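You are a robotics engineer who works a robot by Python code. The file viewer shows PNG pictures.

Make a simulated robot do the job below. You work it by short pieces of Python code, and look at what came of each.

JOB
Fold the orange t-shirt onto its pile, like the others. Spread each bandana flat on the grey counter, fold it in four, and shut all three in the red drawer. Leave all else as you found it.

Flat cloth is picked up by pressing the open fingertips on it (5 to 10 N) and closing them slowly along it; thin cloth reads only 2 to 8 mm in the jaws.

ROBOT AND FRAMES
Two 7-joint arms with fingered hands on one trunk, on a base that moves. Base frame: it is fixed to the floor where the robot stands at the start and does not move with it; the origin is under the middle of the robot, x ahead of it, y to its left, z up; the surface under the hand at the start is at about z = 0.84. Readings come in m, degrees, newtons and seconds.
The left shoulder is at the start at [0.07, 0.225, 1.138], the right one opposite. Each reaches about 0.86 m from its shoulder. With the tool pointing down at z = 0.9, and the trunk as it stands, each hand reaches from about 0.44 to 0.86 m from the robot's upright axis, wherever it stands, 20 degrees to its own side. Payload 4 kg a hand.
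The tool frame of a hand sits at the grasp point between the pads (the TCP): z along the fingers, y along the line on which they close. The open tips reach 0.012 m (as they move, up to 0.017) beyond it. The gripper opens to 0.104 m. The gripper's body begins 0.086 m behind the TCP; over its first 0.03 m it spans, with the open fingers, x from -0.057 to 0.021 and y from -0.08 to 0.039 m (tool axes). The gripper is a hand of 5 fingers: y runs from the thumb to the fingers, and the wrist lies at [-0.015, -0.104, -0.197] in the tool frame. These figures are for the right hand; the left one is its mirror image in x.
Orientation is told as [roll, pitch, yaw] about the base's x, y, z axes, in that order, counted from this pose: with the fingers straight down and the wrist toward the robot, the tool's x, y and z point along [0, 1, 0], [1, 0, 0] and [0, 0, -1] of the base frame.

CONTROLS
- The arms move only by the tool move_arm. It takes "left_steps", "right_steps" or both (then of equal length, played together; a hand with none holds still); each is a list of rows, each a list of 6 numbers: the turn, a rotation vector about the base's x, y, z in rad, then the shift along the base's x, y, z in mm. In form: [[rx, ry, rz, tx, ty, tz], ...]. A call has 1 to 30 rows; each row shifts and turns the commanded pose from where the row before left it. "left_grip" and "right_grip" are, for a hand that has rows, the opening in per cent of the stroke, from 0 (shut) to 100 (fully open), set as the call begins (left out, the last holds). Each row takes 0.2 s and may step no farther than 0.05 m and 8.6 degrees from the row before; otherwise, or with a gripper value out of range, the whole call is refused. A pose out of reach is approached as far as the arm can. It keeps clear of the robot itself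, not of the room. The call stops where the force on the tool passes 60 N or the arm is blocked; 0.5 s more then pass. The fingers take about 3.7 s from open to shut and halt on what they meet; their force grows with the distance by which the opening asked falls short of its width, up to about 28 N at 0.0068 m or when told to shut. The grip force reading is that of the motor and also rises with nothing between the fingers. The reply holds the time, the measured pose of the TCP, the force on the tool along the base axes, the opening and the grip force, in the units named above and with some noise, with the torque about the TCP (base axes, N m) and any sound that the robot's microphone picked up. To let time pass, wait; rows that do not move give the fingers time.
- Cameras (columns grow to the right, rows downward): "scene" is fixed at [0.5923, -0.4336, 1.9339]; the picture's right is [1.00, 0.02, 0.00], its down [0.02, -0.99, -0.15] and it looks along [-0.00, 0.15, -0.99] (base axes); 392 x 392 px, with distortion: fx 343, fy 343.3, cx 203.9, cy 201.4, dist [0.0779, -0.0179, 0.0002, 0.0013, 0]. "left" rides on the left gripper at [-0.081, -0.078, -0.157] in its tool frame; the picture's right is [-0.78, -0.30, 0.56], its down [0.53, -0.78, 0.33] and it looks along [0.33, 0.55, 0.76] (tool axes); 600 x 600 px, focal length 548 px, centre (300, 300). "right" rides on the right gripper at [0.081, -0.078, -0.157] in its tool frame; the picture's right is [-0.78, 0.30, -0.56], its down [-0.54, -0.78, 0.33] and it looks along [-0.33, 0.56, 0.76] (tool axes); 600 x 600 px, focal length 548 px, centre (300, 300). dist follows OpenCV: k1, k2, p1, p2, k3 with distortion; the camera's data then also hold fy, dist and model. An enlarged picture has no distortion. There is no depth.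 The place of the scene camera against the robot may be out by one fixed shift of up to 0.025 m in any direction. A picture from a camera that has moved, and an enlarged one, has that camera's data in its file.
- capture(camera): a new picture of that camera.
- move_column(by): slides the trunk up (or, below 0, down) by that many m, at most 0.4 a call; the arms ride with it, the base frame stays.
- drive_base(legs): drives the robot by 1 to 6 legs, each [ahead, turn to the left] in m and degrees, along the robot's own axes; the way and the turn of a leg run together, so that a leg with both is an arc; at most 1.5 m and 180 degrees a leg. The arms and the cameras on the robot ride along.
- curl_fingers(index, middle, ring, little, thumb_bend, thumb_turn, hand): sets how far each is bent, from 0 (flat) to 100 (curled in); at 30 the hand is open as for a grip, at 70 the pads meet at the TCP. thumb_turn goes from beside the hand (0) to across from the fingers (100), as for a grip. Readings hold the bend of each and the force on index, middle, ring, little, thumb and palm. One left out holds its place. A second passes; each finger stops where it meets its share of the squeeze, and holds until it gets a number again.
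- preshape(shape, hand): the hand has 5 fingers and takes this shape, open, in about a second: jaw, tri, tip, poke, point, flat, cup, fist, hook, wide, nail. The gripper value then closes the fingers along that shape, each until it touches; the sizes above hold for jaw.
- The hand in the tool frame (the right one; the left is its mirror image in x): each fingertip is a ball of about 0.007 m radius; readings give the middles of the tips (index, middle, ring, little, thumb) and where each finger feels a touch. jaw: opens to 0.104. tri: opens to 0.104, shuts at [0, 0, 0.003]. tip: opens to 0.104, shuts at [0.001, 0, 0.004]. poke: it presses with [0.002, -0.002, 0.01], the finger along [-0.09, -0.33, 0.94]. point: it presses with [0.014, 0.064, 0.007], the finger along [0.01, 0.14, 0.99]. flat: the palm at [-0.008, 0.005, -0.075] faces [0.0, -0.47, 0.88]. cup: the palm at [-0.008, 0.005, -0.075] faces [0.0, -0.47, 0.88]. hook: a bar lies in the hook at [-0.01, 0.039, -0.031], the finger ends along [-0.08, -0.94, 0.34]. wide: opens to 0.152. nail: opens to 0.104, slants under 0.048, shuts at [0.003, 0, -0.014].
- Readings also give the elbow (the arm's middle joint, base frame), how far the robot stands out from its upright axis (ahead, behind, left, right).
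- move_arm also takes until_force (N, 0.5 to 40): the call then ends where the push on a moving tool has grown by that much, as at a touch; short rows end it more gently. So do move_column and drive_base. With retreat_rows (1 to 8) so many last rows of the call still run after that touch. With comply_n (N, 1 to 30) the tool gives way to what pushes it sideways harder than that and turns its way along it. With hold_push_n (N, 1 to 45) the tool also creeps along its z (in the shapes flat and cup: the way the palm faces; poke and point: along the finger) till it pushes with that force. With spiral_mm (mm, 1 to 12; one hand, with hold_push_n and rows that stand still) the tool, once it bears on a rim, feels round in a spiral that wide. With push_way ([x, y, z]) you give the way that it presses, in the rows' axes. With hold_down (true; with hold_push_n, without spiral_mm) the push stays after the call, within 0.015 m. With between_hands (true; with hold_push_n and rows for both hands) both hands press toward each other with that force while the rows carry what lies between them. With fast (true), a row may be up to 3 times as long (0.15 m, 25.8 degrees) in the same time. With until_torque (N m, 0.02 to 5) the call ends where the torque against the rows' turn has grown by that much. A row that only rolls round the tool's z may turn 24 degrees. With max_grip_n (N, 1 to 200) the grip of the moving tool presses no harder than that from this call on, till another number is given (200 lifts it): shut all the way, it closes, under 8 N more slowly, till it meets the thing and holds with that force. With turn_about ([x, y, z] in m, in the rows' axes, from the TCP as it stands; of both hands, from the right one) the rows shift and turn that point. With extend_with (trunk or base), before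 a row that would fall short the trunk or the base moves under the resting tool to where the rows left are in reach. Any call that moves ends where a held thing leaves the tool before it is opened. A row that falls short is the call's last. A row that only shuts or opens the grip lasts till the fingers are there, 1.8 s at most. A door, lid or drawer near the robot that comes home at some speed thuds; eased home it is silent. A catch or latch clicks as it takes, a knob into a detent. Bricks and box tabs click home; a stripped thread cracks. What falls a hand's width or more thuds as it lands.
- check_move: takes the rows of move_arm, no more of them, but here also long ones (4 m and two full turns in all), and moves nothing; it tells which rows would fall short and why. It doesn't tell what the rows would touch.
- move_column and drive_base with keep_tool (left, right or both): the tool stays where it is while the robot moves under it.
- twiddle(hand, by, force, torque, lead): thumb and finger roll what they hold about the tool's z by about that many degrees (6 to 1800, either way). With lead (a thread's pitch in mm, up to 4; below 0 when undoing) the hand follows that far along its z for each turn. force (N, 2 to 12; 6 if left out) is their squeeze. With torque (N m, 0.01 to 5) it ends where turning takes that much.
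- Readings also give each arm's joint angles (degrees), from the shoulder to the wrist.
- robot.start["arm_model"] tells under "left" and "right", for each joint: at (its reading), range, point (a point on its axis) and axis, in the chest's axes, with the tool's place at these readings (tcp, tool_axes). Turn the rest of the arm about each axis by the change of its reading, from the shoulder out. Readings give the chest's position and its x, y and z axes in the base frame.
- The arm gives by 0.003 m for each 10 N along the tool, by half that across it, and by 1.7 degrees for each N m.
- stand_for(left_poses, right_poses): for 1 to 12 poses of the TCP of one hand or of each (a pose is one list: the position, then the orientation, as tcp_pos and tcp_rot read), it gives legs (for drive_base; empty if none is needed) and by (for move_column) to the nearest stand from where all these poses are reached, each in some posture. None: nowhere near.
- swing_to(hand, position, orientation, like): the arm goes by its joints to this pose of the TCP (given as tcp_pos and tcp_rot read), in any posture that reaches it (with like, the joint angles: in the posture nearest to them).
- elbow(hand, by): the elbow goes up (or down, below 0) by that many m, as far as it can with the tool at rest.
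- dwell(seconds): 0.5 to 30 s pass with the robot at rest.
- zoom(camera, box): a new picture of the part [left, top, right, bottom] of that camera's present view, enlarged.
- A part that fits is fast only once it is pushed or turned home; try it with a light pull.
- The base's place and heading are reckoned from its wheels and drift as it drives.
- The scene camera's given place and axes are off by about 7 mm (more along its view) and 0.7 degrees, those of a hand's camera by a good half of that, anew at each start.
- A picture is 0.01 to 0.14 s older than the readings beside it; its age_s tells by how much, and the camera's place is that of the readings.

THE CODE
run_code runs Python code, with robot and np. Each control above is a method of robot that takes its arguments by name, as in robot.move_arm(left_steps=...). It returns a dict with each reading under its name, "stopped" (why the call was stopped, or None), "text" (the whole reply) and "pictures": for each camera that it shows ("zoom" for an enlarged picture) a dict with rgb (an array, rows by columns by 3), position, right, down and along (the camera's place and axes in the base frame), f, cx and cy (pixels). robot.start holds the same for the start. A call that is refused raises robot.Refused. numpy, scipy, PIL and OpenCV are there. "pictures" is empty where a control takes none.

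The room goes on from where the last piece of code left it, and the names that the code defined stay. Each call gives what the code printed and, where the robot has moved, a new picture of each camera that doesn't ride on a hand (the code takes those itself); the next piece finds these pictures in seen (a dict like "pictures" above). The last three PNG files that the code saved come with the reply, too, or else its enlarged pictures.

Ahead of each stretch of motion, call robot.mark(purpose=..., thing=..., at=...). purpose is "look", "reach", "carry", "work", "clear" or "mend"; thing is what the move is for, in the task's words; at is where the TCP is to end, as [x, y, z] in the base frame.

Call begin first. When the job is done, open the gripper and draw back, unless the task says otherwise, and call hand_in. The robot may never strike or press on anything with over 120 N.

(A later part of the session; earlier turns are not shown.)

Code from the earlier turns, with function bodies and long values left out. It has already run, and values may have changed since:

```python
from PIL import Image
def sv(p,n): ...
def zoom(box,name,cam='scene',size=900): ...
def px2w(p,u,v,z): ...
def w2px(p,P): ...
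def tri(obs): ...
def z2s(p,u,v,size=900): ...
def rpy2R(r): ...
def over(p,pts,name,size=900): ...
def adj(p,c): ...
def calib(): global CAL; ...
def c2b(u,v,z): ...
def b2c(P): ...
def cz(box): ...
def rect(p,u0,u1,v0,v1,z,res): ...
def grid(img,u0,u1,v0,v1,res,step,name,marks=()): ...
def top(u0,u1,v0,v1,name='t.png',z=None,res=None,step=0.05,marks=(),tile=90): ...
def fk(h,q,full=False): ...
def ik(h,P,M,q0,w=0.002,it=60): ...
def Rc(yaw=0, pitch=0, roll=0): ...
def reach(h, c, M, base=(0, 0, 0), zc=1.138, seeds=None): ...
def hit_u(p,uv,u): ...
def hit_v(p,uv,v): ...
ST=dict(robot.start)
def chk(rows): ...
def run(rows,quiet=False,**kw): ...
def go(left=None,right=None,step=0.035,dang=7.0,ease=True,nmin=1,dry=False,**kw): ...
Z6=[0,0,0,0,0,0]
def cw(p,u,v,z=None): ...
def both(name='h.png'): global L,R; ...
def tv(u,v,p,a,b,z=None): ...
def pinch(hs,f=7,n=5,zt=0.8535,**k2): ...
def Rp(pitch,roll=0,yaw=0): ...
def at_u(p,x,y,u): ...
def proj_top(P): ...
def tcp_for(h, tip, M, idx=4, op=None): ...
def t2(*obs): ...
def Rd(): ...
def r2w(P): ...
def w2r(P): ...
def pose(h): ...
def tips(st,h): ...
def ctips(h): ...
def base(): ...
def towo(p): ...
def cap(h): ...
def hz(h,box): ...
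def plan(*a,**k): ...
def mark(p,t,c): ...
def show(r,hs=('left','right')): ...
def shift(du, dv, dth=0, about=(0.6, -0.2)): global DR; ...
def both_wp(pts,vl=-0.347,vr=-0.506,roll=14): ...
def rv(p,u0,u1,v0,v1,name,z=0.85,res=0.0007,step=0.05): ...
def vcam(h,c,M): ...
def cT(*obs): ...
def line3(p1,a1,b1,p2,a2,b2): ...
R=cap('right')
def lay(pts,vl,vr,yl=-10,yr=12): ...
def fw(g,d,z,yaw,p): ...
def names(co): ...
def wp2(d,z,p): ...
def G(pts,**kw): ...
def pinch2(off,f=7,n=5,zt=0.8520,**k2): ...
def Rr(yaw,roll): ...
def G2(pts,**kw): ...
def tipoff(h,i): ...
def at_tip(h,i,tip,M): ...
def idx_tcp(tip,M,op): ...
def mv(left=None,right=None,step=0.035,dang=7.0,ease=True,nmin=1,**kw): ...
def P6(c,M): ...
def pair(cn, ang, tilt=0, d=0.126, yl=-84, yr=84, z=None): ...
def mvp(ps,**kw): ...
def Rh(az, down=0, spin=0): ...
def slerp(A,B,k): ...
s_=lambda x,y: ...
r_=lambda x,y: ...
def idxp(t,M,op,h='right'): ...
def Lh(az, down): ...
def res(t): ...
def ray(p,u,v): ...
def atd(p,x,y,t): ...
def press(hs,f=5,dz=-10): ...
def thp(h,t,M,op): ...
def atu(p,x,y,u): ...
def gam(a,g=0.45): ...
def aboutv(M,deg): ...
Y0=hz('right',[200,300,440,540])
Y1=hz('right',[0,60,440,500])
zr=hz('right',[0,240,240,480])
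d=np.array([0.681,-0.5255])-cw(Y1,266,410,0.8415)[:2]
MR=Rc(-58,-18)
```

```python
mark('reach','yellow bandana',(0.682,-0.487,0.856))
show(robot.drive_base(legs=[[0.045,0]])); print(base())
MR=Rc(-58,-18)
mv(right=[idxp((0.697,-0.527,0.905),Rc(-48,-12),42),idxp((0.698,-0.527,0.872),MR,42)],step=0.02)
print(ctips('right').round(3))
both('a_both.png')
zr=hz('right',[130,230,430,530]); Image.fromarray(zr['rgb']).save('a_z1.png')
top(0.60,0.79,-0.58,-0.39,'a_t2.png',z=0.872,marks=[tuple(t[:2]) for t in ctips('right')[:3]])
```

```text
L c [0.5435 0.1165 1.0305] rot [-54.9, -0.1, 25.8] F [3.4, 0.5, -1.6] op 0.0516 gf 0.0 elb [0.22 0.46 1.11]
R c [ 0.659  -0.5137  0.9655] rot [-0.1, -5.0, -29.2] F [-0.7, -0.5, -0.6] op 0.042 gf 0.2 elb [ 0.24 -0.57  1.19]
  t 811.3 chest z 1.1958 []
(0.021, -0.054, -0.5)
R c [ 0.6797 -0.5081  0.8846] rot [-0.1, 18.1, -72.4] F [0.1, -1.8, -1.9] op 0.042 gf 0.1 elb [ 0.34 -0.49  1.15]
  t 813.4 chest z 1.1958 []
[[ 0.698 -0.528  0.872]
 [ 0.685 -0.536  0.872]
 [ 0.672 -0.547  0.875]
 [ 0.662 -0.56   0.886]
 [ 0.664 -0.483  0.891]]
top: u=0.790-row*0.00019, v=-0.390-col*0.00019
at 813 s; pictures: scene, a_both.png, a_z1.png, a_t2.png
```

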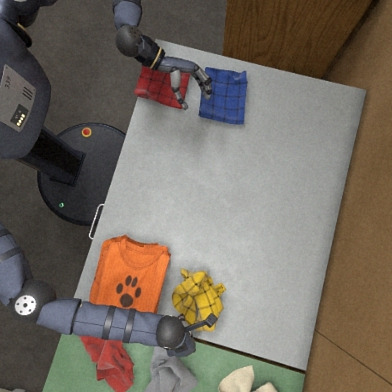

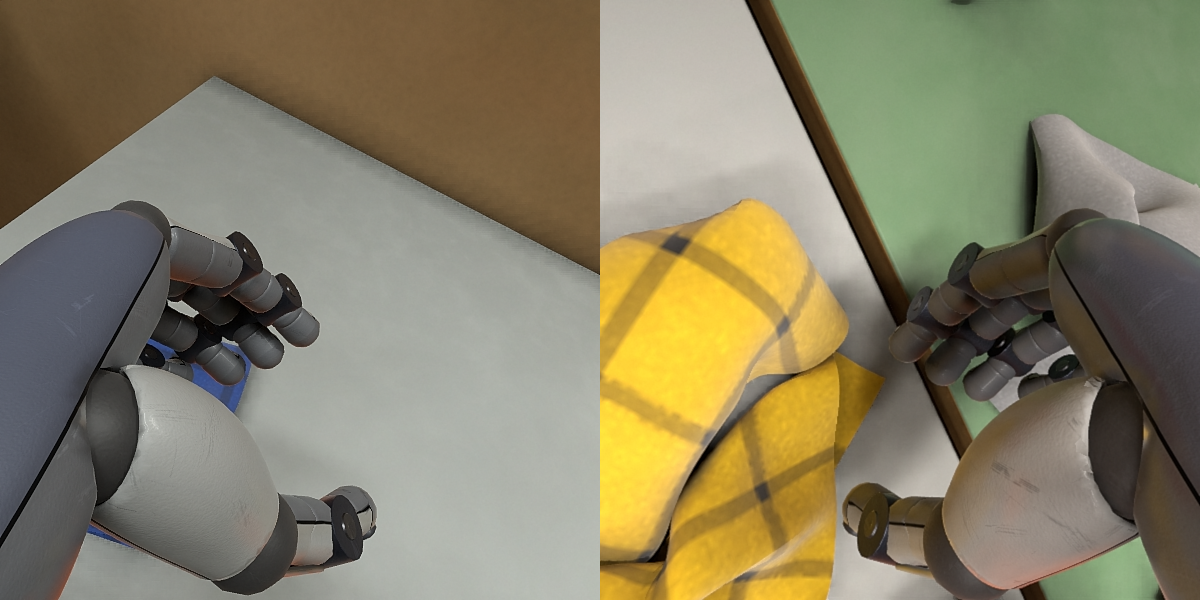

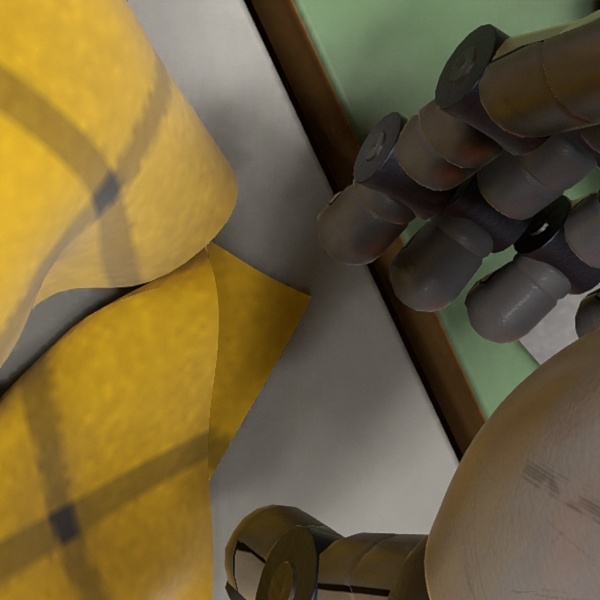

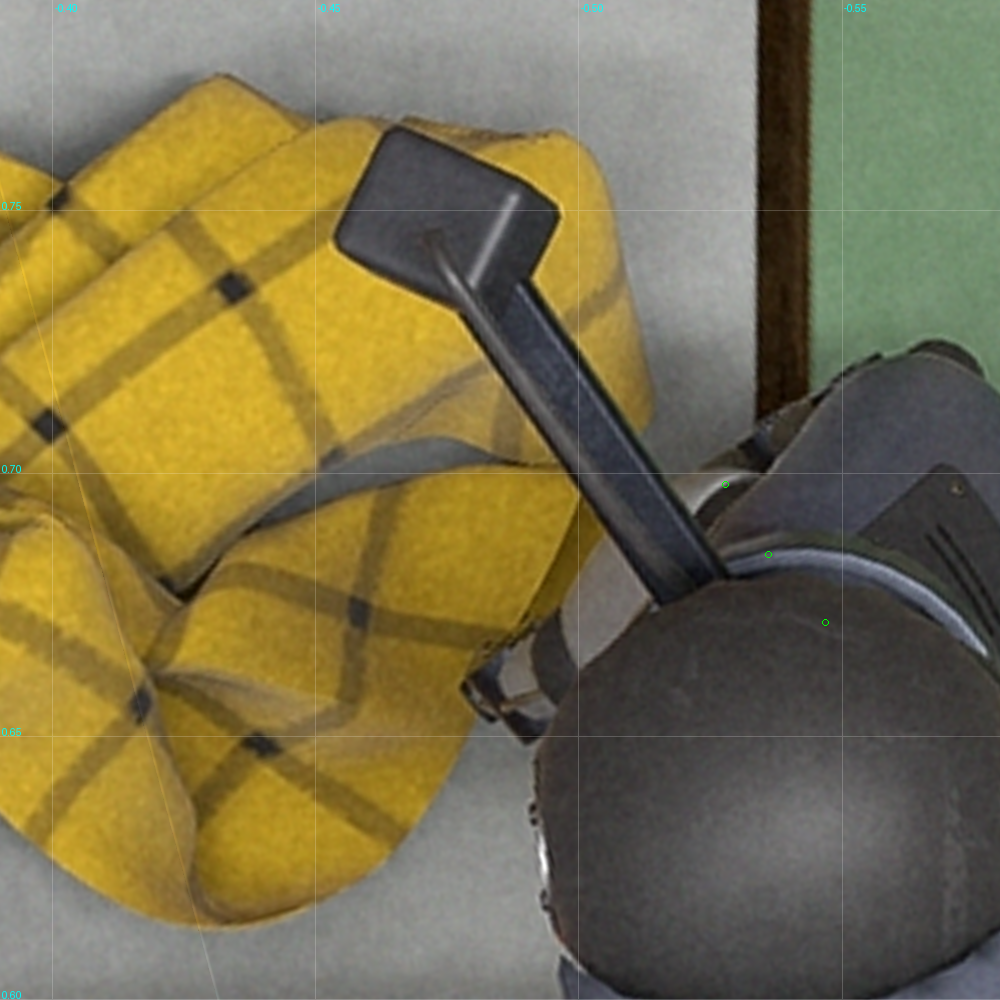

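```python
print('Y2',cw(zr,310,296,0.8415))
Y1s=dict(Y1); Y1s['position']=np.array(Y1['position'])+c2b(*(cw(zr,310,296,0.8415)-cw(Y1,266,410,0.8415))[:2],0)
print('Ya',t2((Y1s,243,342),(zr,207,248)),'dot1',t2((Y1s,119,369),(zr,65,524)),'e1',t2((Y1s,188,420),(zr,210,450)),'bigdot',t2((Y1s,235,255),(zr,105,192)),'big low',t2((Y1s,200,330),(zr,127,284)))
print([cw(zr,*xy,0.85) for xy in [(218,320),(237,200),(140,290),(35,360)]])
```

```text
Y2 [ 0.6838 -0.5237  0.8415]
Ya (array([ 0.7055, -0.505 ,  0.8516]), array([0., 0.])) dot1 (array([ 0.6755, -0.4587,  0.8564]), array([0.0005, 0.0005])) e1 (array([ 0.6685, -0.49  ,  0.8453]), array([0.0008, 0.0008])) bigdot (array([ 0.7263, -0.486 ,  0.8775]), array([0.0001, 0.0001])) big low (array([ 0.7064, -0.4881,  0.8479]), array([0.0007, 0.0007]))
[array([ 0.6916, -0.5011,  0.85  ]), array([ 0.7107, -0.5154,  0.85  ]), array([ 0.7044, -0.4901,  0.85  ]), array([ 0.7026, -0.4673,  0.85  ])]
at 813 s; pictures: none, as the robot has not moved
```

```python
MR=Rc(-55,-11)
mv(right=[idxp((0.699,-0.522,0.853),MR,42),idxp((0.697,-0.513,0.8500),MR,42),idxp((0.691,-0.500,0.8500),MR,42)],step=0.006)
print(ctips('right').round(4))
both('a_both.png')
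zr=hz('right',[130,230,430,530]); Image.fromarray(zr['rgb']).save('a_z1.png')
```

```text
R c [ 0.6707 -0.4813  0.8611] rot [0.1, 11.0, -69.4] F [1.0, 0.2, -2.2] op 0.042 gf 0.0 elb [ 0.33 -0.5   1.15]
  t 815.7 chest z 1.1943 []
[[ 0.6907 -0.5012  0.8522]
 [ 0.6779 -0.5102  0.8513]
 [ 0.6654 -0.5213  0.8548]
 [ 0.6556 -0.5335  0.8667]
 [ 0.6539 -0.4569  0.8639]]
at 816 s; pictures: scene, a_both.png, a_z1.png
```

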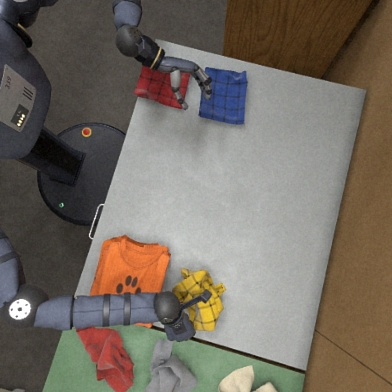

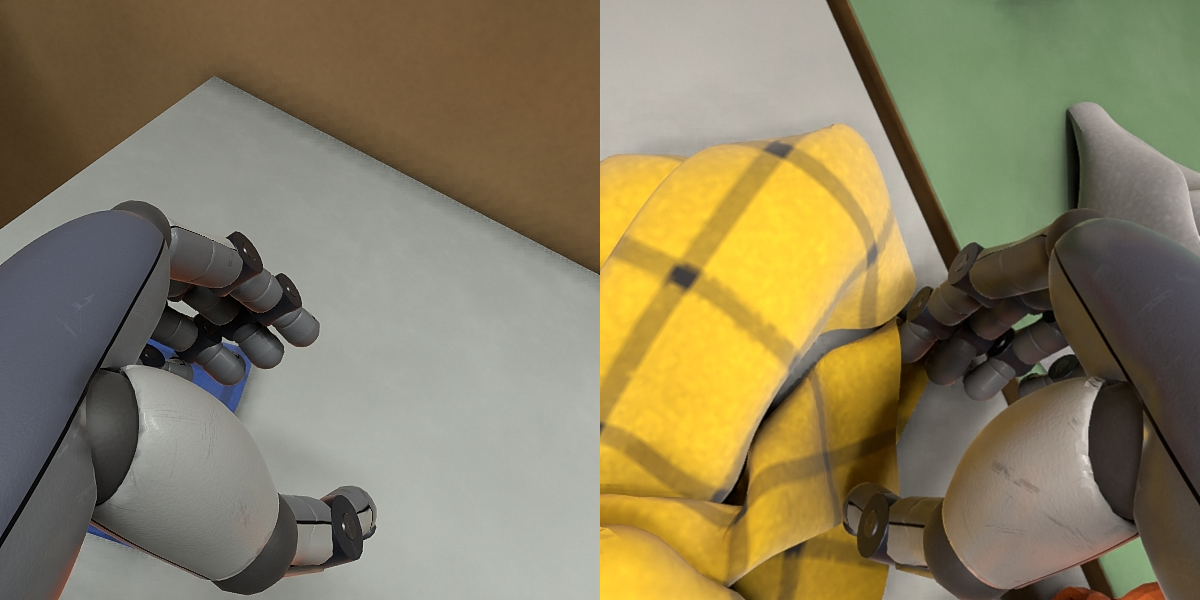

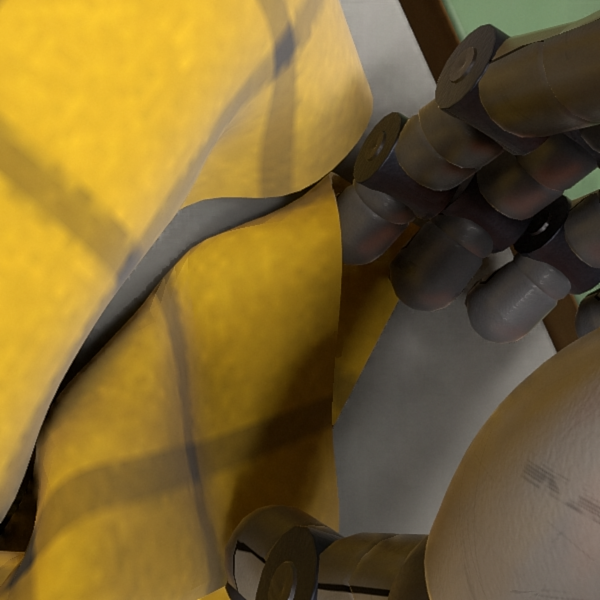

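```python
MR=Rc(-55,-16)
mv(right=[idxp((0.689,-0.495,0.8488),Rc(-55,-13),42),idxp((0.686,-0.488,0.8492),MR,42)],step=0.004)
print(ctips('right').round(4))
both('a_both.png')
zr=hz('right',[130,230,430,530]); Image.fromarray(zr['rgb']).save('a_z1.png')
```

```text
R c [ 0.6667 -0.4712  0.8611] rot [0.1, 15.7, -69.0] F [0.3, 0.1, 0.6] op 0.042 gf 0.2 elb [ 0.33 -0.5   1.15]
  t 817.2 chest z 1.1943 []
[[ 0.6863 -0.4903  0.8499]
 [ 0.6735 -0.4993  0.8491]
 [ 0.6613 -0.5107  0.8523]
 [ 0.6522 -0.5238  0.8639]
 [ 0.6499 -0.4471  0.8663]]
at 817 s; pictures: scene, a_both.png, a_z1.png
```

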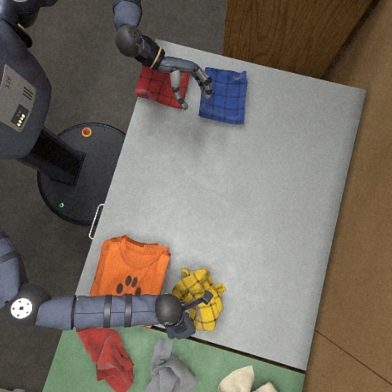

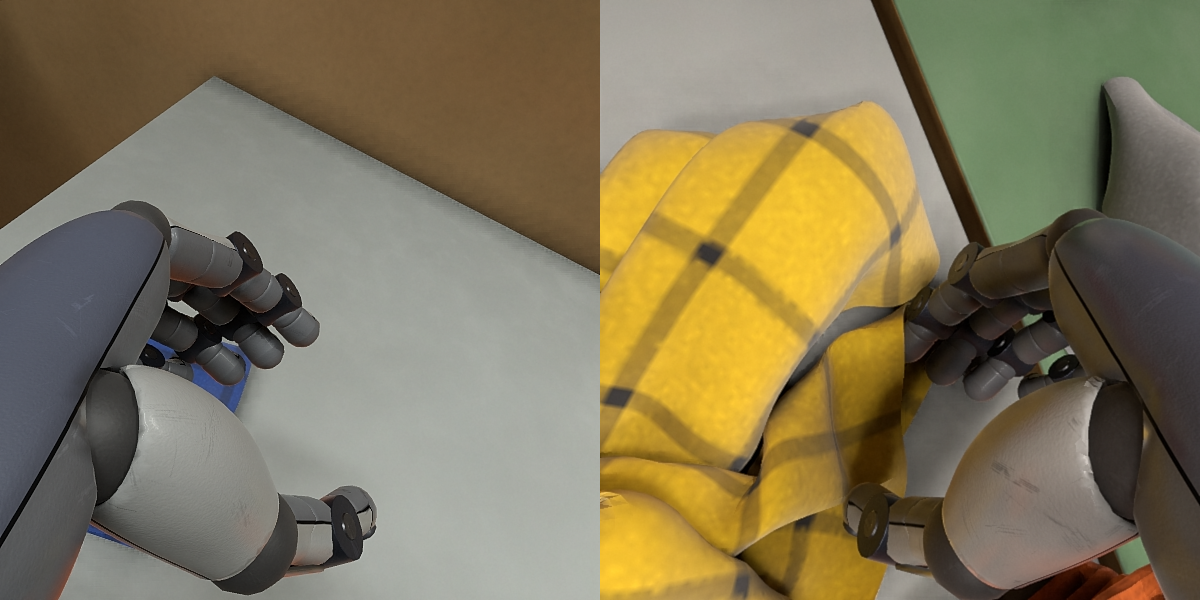

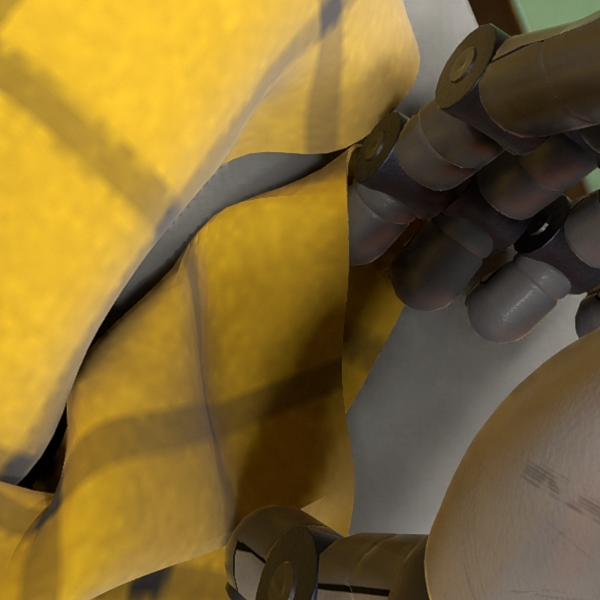

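```python
MR=Rc(-55,-12)
mv(right=[idxp((0.685,-0.484,0.8505),MR,0)],nmin=8,ease=False,right_grip=0)
show(robot.move_arm(right_steps=[Z6]*2),['right'])
Rb=cap('right')
c=pose('right')[0]
mark('carry','yellow bandana',(0.62,-0.12,1.33))
mv(right=[((c[0]-0.002,c[1],c[2]+0.035),Rc(-50,-8))],step=0.01)
both('a_both.png')
zr=hz('right',[130,260,430,560]); Image.fromarray(np.hstack([Rb['rgb'],zr['rgb']])).save('a_z1.png')
```

```text
R c [ 0.6774 -0.4831  0.858 ] rot [-0.1, 12.2, -69.5] F [1.3, 1.2, 0.0] op 0.0 gf 20.5 elb [ 0.33 -0.49  1.15]
  t 819.2 chest z 1.1943 []
R c [ 0.6775 -0.4828  0.858 ] rot [-0.1, 12.2, -69.5] F [1.4, 1.0, 0.1] op 0.0 gf 28.0 elb [ 0.33 -0.49  1.15]
  t 819.8 chest z 1.1943 []
R c [ 0.6752 -0.4823  0.8926] rot [-0.1, 8.2, -64.3] F [-0.8, -1.3, -2.4] op 0.0 gf 2.8 elb [ 0.32 -0.51  1.17]
  t 821.6 chest z 1.1934 []
at 822 s; pictures: scene, a_both.png, a_z1.png
```

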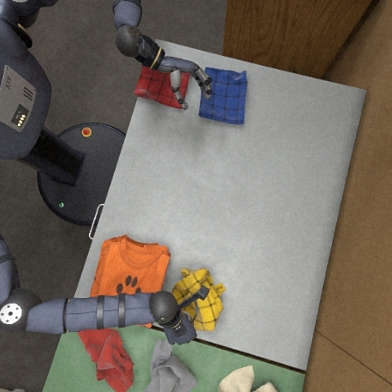

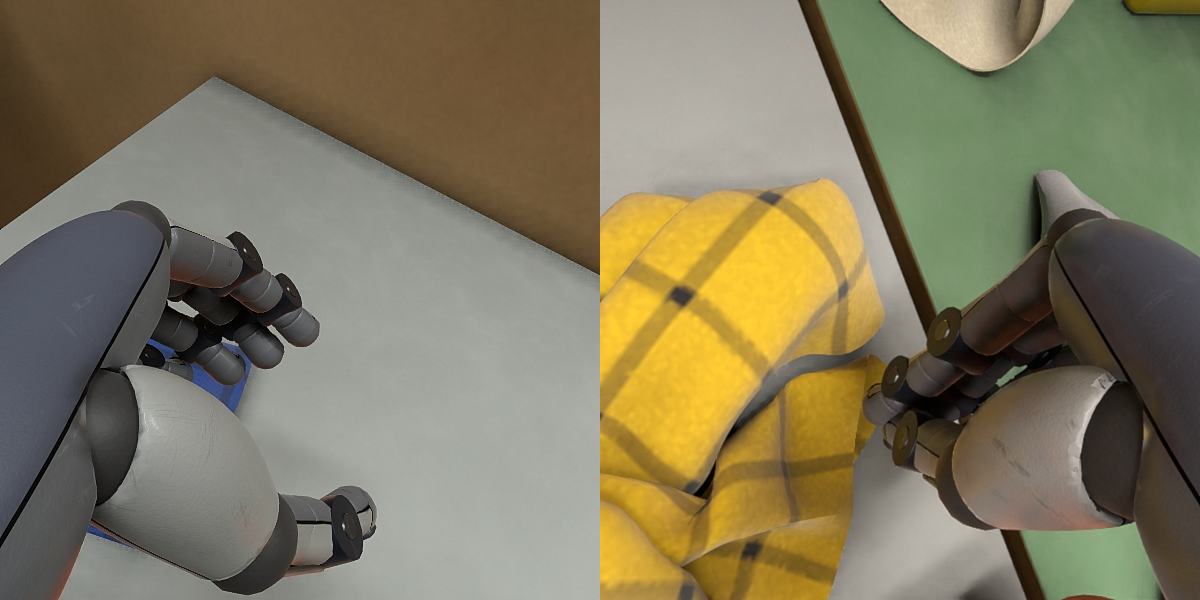

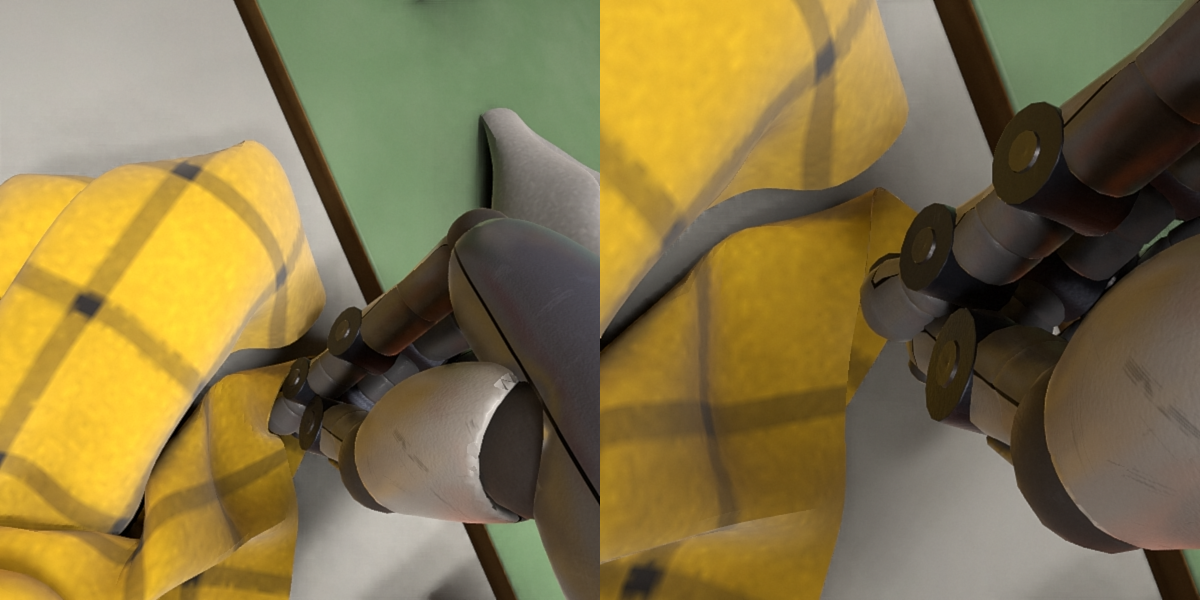

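```python
print('dot1',t2((Rb,221,470),(zr,106,410)),'far edge',t2((Rb,209,398),(zr,103,262)),'e1',t2((Rb,286,453),(zr,246,402)),'dot2',t2((Rb,190,583),(zr,40,575)))
top(0.60,0.79,-0.56,-0.37,'a_t2.png',z=0.855)
print([cw(zr,*xy,0.85) for xy in [(277,188),(135,228),(245,510),(130,522)]])
```

```text
dot1 (array([ 0.666 , -0.4601,  0.8182]), array([0.0001, 0.0001])) far edge (array([ 0.6979, -0.458 ,  0.852 ]), array([0.0011, 0.0011])) e1 (array([ 0.6456, -0.5044,  0.7828]), array([0.0018, 0.0018])) dot2 (array([ 0.6532, -0.4272,  0.8581]), array([0.0007, 0.0007]))
top: u=0.790-row*0.00019, v=-0.370-col*0.00019
[array([ 0.6979, -0.5013,  0.85  ]), array([ 0.7013, -0.4683,  0.85  ]), array([ 0.6419, -0.4693,  0.85  ]), array([ 0.651 , -0.4475,  0.85  ])]
at 822 s; pictures: a_t2.png
```

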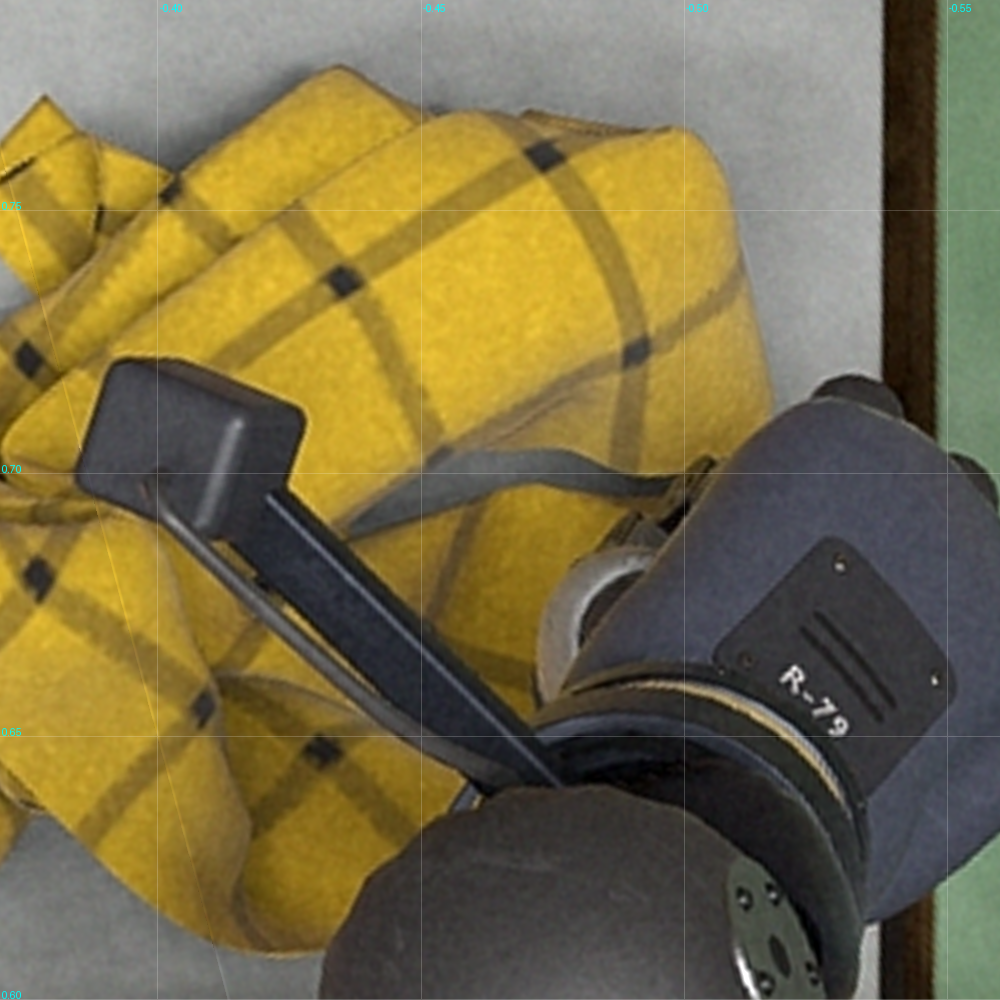

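```python
mark('mend','yellow bandana',(0.675,-0.486,0.853))
mv(right=[((0.675,-0.485,0.880),Rc(-62,0)),((0.675,-0.485,0.866),Rc(-66,0))],nmin=7,right_grip=36)
print(ctips('right').round(4))
R=cap('right'); Image.fromarray(R['rgb']).save('a_z1.png')
pinch2({'right':(0,0)},f=7.5)
c=pose('right')[0]
mark('carry','yellow bandana',(0.62,-0.12,1.33))
mv(right=[((c[0]-0.002,c[1]+0.004,c[2]+0.05),Rc(-55,2))],step=0.012)
both('a_both.png')
```

```text
R c [ 0.6752 -0.4863  0.8652] rot [0.0, -0.3, -80.3] F [0.5, -0.5, -2.0] op 0.0372 gf 0.0 elb [ 0.34 -0.49  1.15]
  t 823.9 chest z 1.1934 []
[[ 0.6911 -0.5077  0.8614]
 [ 0.6757 -0.5151  0.8612]
 [ 0.6612 -0.523   0.8649]
 [ 0.6482 -0.5308  0.8775]
 [ 0.6637 -0.4615  0.8618]]
R c [ 0.6756 -0.4846  0.8522] rot [0.3, -0.1, -80.3] F [-0.5, -1.7, 9.4] op 0.0391 gf 0.1 elb [ 0.34 -0.49  1.14]
  t 825.2 chest z 1.1933 []
R c [ 0.6764 -0.4845  0.8533] rot [0.3, -0.4, -80.2] F [0.2, 1.1, 8.2] op 0.0 gf 27.9 elb [ 0.34 -0.49  1.14]
  t 828.4 chest z 1.1934 []
R c [ 0.6731 -0.4816  0.8985] rot [-0.5, -1.6, -69.6] F [-1.6, -0.9, -1.8] op 0.0 gf 27.7 elb [ 0.32 -0.51  1.16]
  t 830.1 chest z 1.1934 []
at 830 s; pictures: scene, a_z1.png, a_both.png
```

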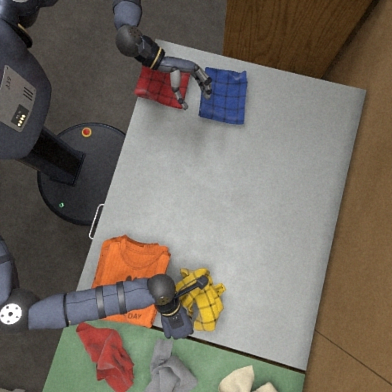

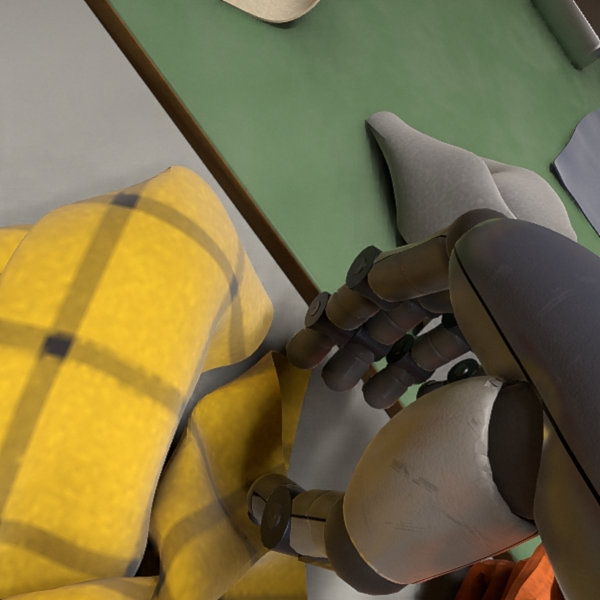

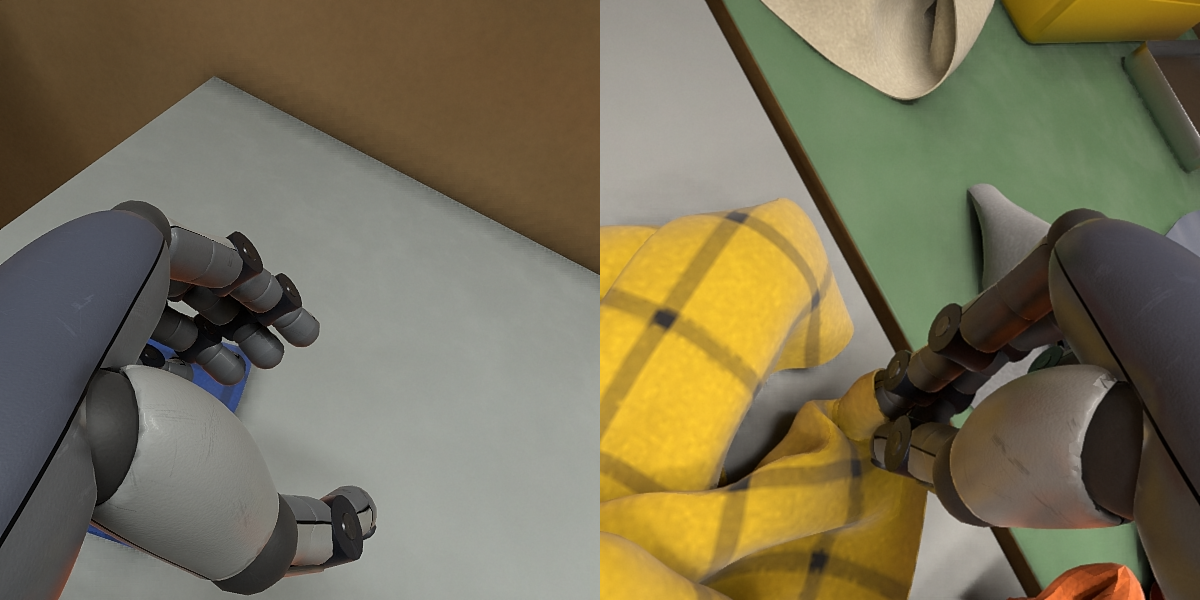

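```python
wr=[((0.69,-0.46,1.0),Rc(-40,8)),((0.705,-0.40,1.15),Rc(-22,18)),((0.705,-0.30,1.28),Rc(-8,30)),((0.68,-0.19,1.335),Rc(0,35)),((0.64,-0.12,1.335),Rc(0,35))]
wl=[((0.54,0.11,1.035),Lh(-52,28)),((0.535,0.10,1.04),Lh(-55,22)),((0.53,0.08,1.045),Lh(-60,16)),((0.52,0.06,1.05),Lh(-65,12)),((0.51,0.04,1.05),Lh(-68,12))]
mv(left=wl,right=wr,step=0.03,dang=5)
robot.dwell(seconds=1.0)
both('a_both.png')
p=cz([140,110,250,220]); Image.fromarray(p['rgb']).save('a_z1.png')
```

```text
L c [0.5103 0.0397 1.0498] rot [-77.8, 0.0, 8.0] F [5.7, 0.5, -1.3] op 0.0516 gf 0.0 elb [0.19 0.46 1.06]
R c [ 0.6396 -0.1203  1.3352] rot [0.1, -35.4, -14.1] F [-1.1, -0.3, -1.2] op 0.0 gf 28.3 elb [ 0.35 -0.42  1.34]
  t 836.0 chest z 1.1933 []
at 838 s; pictures: scene, a_both.png, a_z1.png
```

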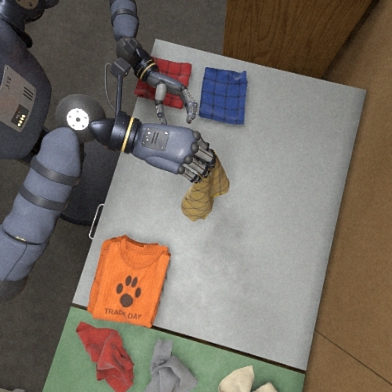

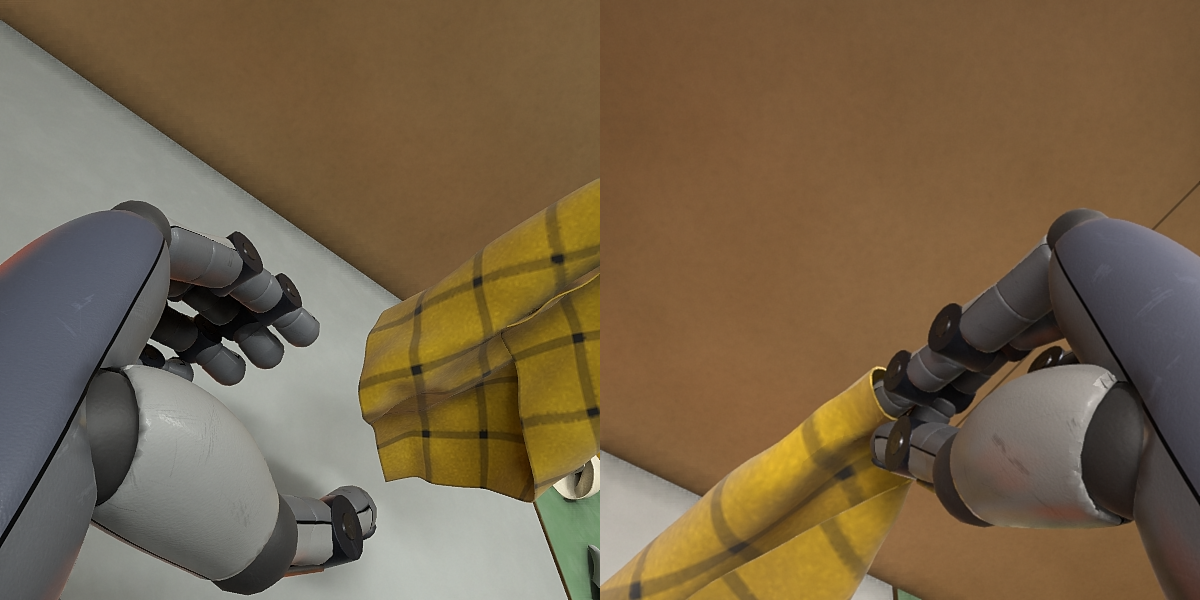

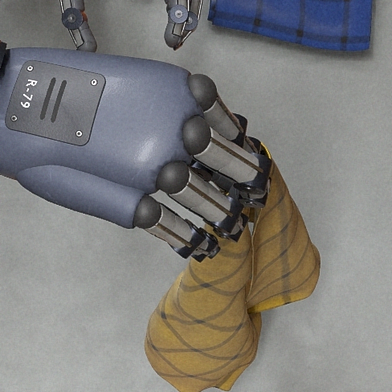

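```python
zl=hz('left',[330,230,600,520]); zr=hz('right',[120,330,360,570])
Image.fromarray(np.hstack([zl['rgb'],zr['rgb']])).save('a_z1.png')
L=cap('left')
print(b2c(L['position']).round(3),b2c(L['along']).round(2),b2c(L['right']).round(2),b2c(L['down']).round(2))
for nm,xy in dict(cornerA=(502,331),low=(386,481),fold=(534,501),dotA=(579,338),dotB=(594,411),dot=(417,369),dot2=(477,282),dot3=(558,258)).items():
    print(nm,[atd(L,*xy,t).round(3) for t in (0.30,0.34,0.38,0.42)])
```

```text
[0.39  0.138 1.161] [ 0.77 -0.41 -0.49] [-0.   -0.77  0.64] [-0.64 -0.49 -0.59]
cornerA [array([ 0.595, -0.065,  1.08 ]), array([ 0.623, -0.092,  1.069]), array([ 0.65 , -0.119,  1.058]), array([ 0.677, -0.146,  1.048])]
low [array([ 0.547, -0.057,  0.996]), array([ 0.568, -0.083,  0.974]), array([ 0.589, -0.109,  0.952]), array([ 0.609, -0.135,  0.93 ])]
fold [array([ 0.529, -0.102,  1.047]), array([ 0.548, -0.134,  1.032]), array([ 0.566, -0.166,  1.017]), array([ 0.585, -0.198,  1.002])]
dotA [array([ 0.582, -0.085,  1.106]), array([ 0.608, -0.115,  1.099]), array([ 0.634, -0.145,  1.091]), array([ 0.66 , -0.174,  1.084])]
dotB [array([ 0.555, -0.102,  1.091]), array([ 0.578, -0.134,  1.082]), array([ 0.6  , -0.166,  1.073]), array([ 0.622, -0.198,  1.063])]
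dot [array([ 0.59 , -0.047,  1.036]), array([ 0.617, -0.072,  1.02 ]), array([ 0.643, -0.097,  1.003]), array([ 0.67 , -0.121,  0.986])]
dot2 [array([ 0.615, -0.045,  1.086]), array([ 0.645, -0.07 ,  1.076]), array([ 0.675, -0.094,  1.066]), array([ 0.705, -0.119,  1.056])]
dot3 [array([ 0.611, -0.061,  1.122]), array([ 0.64 , -0.088,  1.117]), array([ 0.67 , -0.114,  1.112]), array([ 0.699, -0.141,  1.107])]
at 839 s; pictures: a_z1.png
```

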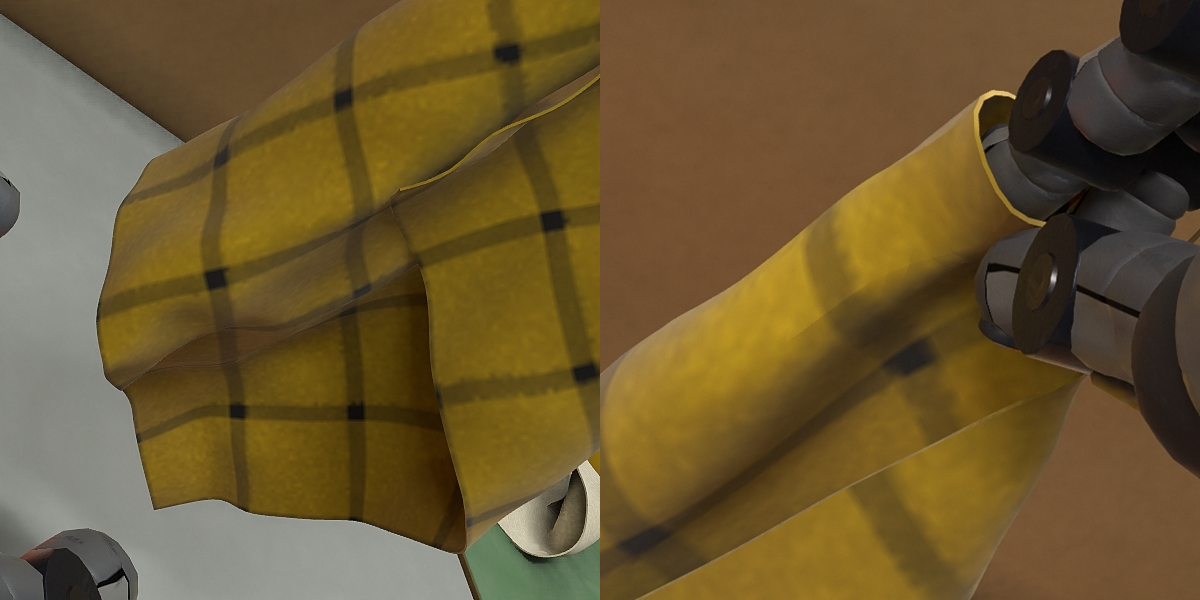

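```python
zl0=hz('left',[330,230,600,520])
mark('reach','yellow bandana',(0.635,-0.125,1.08))
mv(left=[((0.56,-0.005,1.065),Lh(-74,10)),((0.605,-0.05,1.078),Lh(-80,8))],step=0.02,left_grip=38)
both('a_both.png')
zl=hz('left',[230,220,560,550]); Image.fromarray(np.hstack([zl0['rgb'],zl['rgb']])).save('a_z1.png'); print(ctips('left').round(3))
```

```text
L c [ 0.6052 -0.0496  1.0779] rot [-82.3, 0.0, -4.8] F [4.3, -0.2, 0.0] op 0.0401 gf 0.0 elb [0.3  0.39 1.07]
  t 841.1 chest z 1.1943 []
[[ 0.633 -0.05   1.083]
 [ 0.632 -0.048  1.066]
 [ 0.632 -0.041  1.05 ]
 [ 0.63  -0.028  1.037]
 [ 0.578 -0.058  1.078]]
at 841 s; pictures: scene, a_both.png, a_z1.png
```

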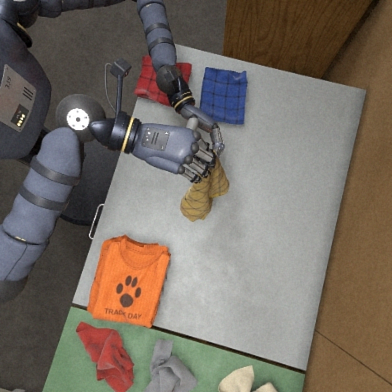

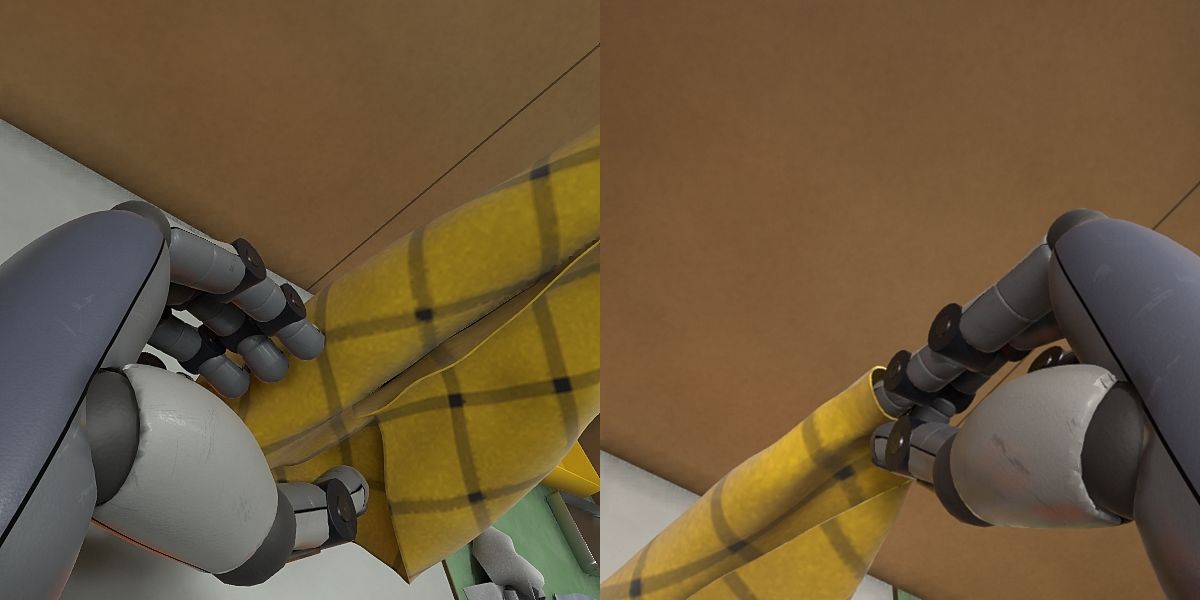

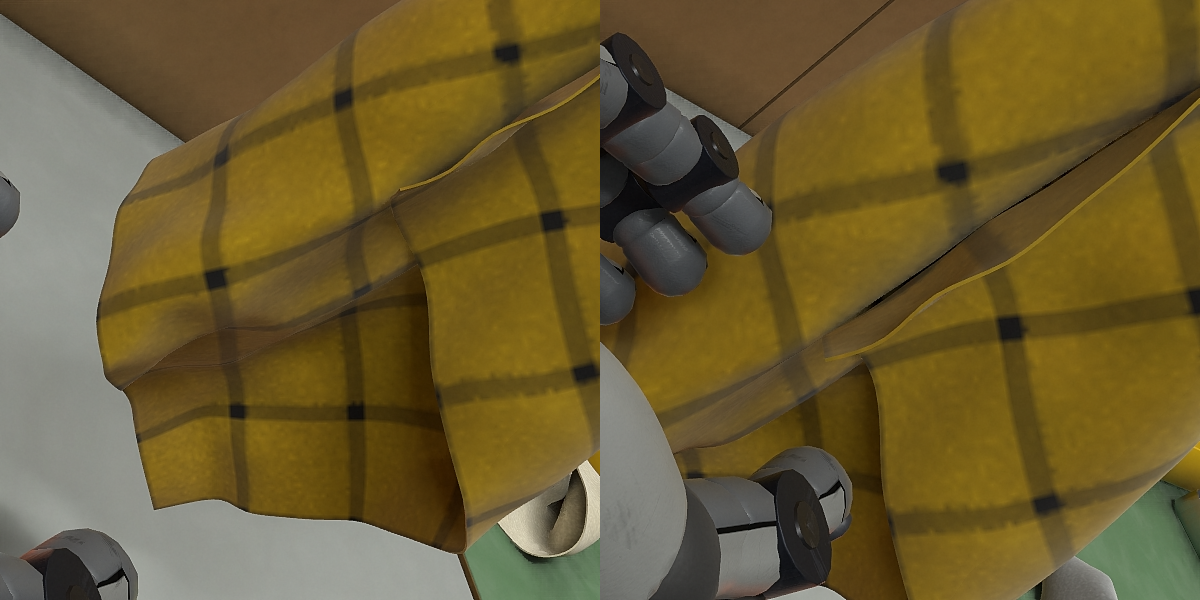

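```python
for nm,a,b in [('dotA',(552,221),(411,328)),('dotB',(586,373),(446,505)),('corner',(400,190),(226,357)),('edge1',(507,128),(382,272)),('bottom@line',(420,262),(264,364)),('body dot3',(506,53),(353,172)),('body dot2',(343,98),(170,213))]:
    print(nm,t2((zl0,*a),(zl,*b)))
print('body silhouette rays',[atd(zl,370,235,t).round(3) for t in (0.25,0.27,0.29,0.31)])
```

```text
dotA (array([ 0.6259, -0.1338,  1.0936]), array([0.0002, 0.0002]))
dotB (array([ 0.5913, -0.1529,  1.0763]), array([0.0001, 0.0001]))
corner (array([ 0.6069, -0.0713,  1.0801]), array([0.0002, 0.0002]))
edge1 (array([ 0.6137, -0.084 ,  1.11  ]), array([0.0027, 0.0027]))
bottom@line (array([ 0.6353, -0.1277,  1.0547]), array([0.0005, 0.0005]))
body dot3 (array([ 0.6307, -0.0766,  1.1184]), array([0.0001, 0.0001]))
body dot2 (array([ 0.6453, -0.0679,  1.0775]), array([0.0007, 0.0007]))
body silhouette rays [array([ 0.642, -0.115,  1.101]), array([ 0.653, -0.131,  1.095]), array([ 0.664, -0.147,  1.089]), array([ 0.675, -0.162,  1.083])]
at 841 s; pictures: none, as the robot has not moved
```

```python
ML=Lh(-66,20)
mv(left=[((0.592,-0.064,1.100),ML),((0.599,-0.086,1.097),ML),((0.607,-0.105,1.090),ML)],step=0.008)
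print(ctips('left').round(3))
both('a_both.png')
zl=hz('left',[220,240,500,520]); Image.fromarray(zl['rgb']).save('a_z1.png')
```

```text
L c [ 0.6071 -0.1057  1.0902] rot [-69.8, -0.1, 9.8] F [4.6, 1.4, -1.2] op 0.0403 gf 0.1 elb [0.36 0.32 1.08]
  t 843.7 chest z 1.1939 []
[[ 0.635 -0.1    1.094]
 [ 0.631 -0.095  1.078]
 [ 0.629 -0.086  1.064]
 [ 0.622 -0.07   1.054]
 [ 0.583 -0.12   1.09 ]]
at 844 s; pictures: scene, a_both.png, a_z1.png
```

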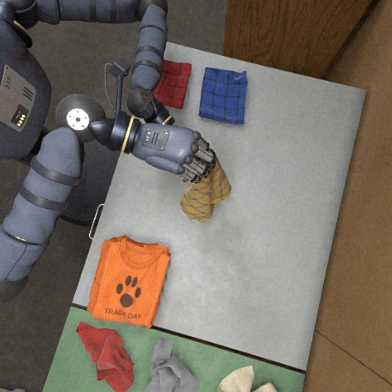

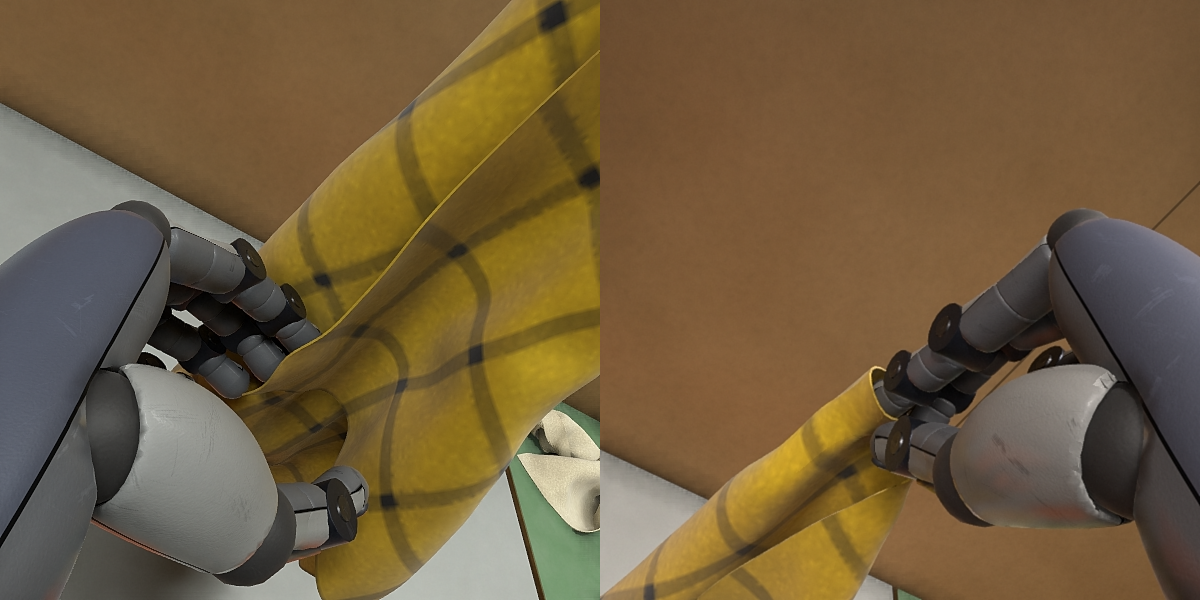

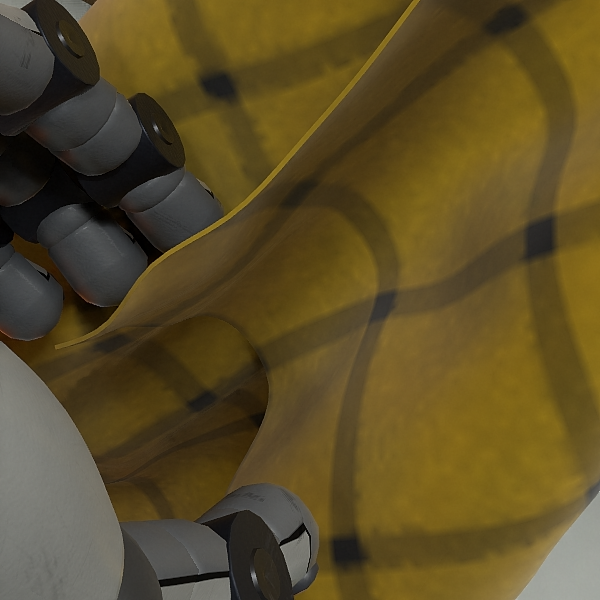

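```python
print('dotA',cw(zl,382,305,1.0936),'dotB',cw(zl,347,550,1.0763),'bottom@line',cw(zl,266,365,1.0547),'corner',cw(zl,55,347,1.080),'dot0',[cw(zl,298,193,z_) for z_ in (1.10,1.105,1.11)])
```

```text
dotA [ 0.6352 -0.1438  1.0936] dotB [ 0.5943 -0.146   1.0763] bottom@line [ 0.646  -0.1448  1.0547] corner [ 0.6069 -0.0857  1.08  ] dot0 [array([ 0.6457, -0.1201,  1.1   ]), array([ 0.6392, -0.1163,  1.105 ]), array([ 0.6327, -0.1124,  1.11  ])]
at 844 s; pictures: none, as the robot has not moved
```

```python
mv(left=[((0.613,-0.115,1.086),ML),((0.622,-0.116,1.085),ML)],nmin=7,ease=False,left_grip=0)
show(robot.move_arm(left_steps=[Z6]*2))
print(ctips('left').round(3))
both('a_both.png')
zl=hz('left',[220,260,500,540]); Image.fromarray(zl['rgb']).save('a_z1.png')
```

```text
L c [ 0.6218 -0.1158  1.085 ] rot [-69.8, -0.1, 9.8] F [4.2, 0.5, -1.2] op 0.0 gf 0.0 elb [0.37 0.31 1.08]
  t 845.9 chest z 1.1928 []
L c [ 0.6216 -0.1158  1.0849] rot [-70.1, 0.0, 9.8] F [3.9, 0.6, -1.0] op 0.0 gf 28.1 elb [0.37 0.31 1.08]
R c [ 0.6399 -0.1206  1.3347] rot [0.1, -35.4, -14.1] F [-1.0, -0.3, -2.7] op 0.0 gf 28.0 elb [ 0.35 -0.42  1.34]
  t 847.0 chest z 1.1928 []
[[ 0.628 -0.12   1.091]
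 [ 0.619 -0.116  1.074]
 [ 0.618 -0.108  1.058]
 [ 0.612 -0.091  1.05 ]
 [ 0.618 -0.121  1.084]]
at 848 s; pictures: scene, a_both.png, a_z1.png
```

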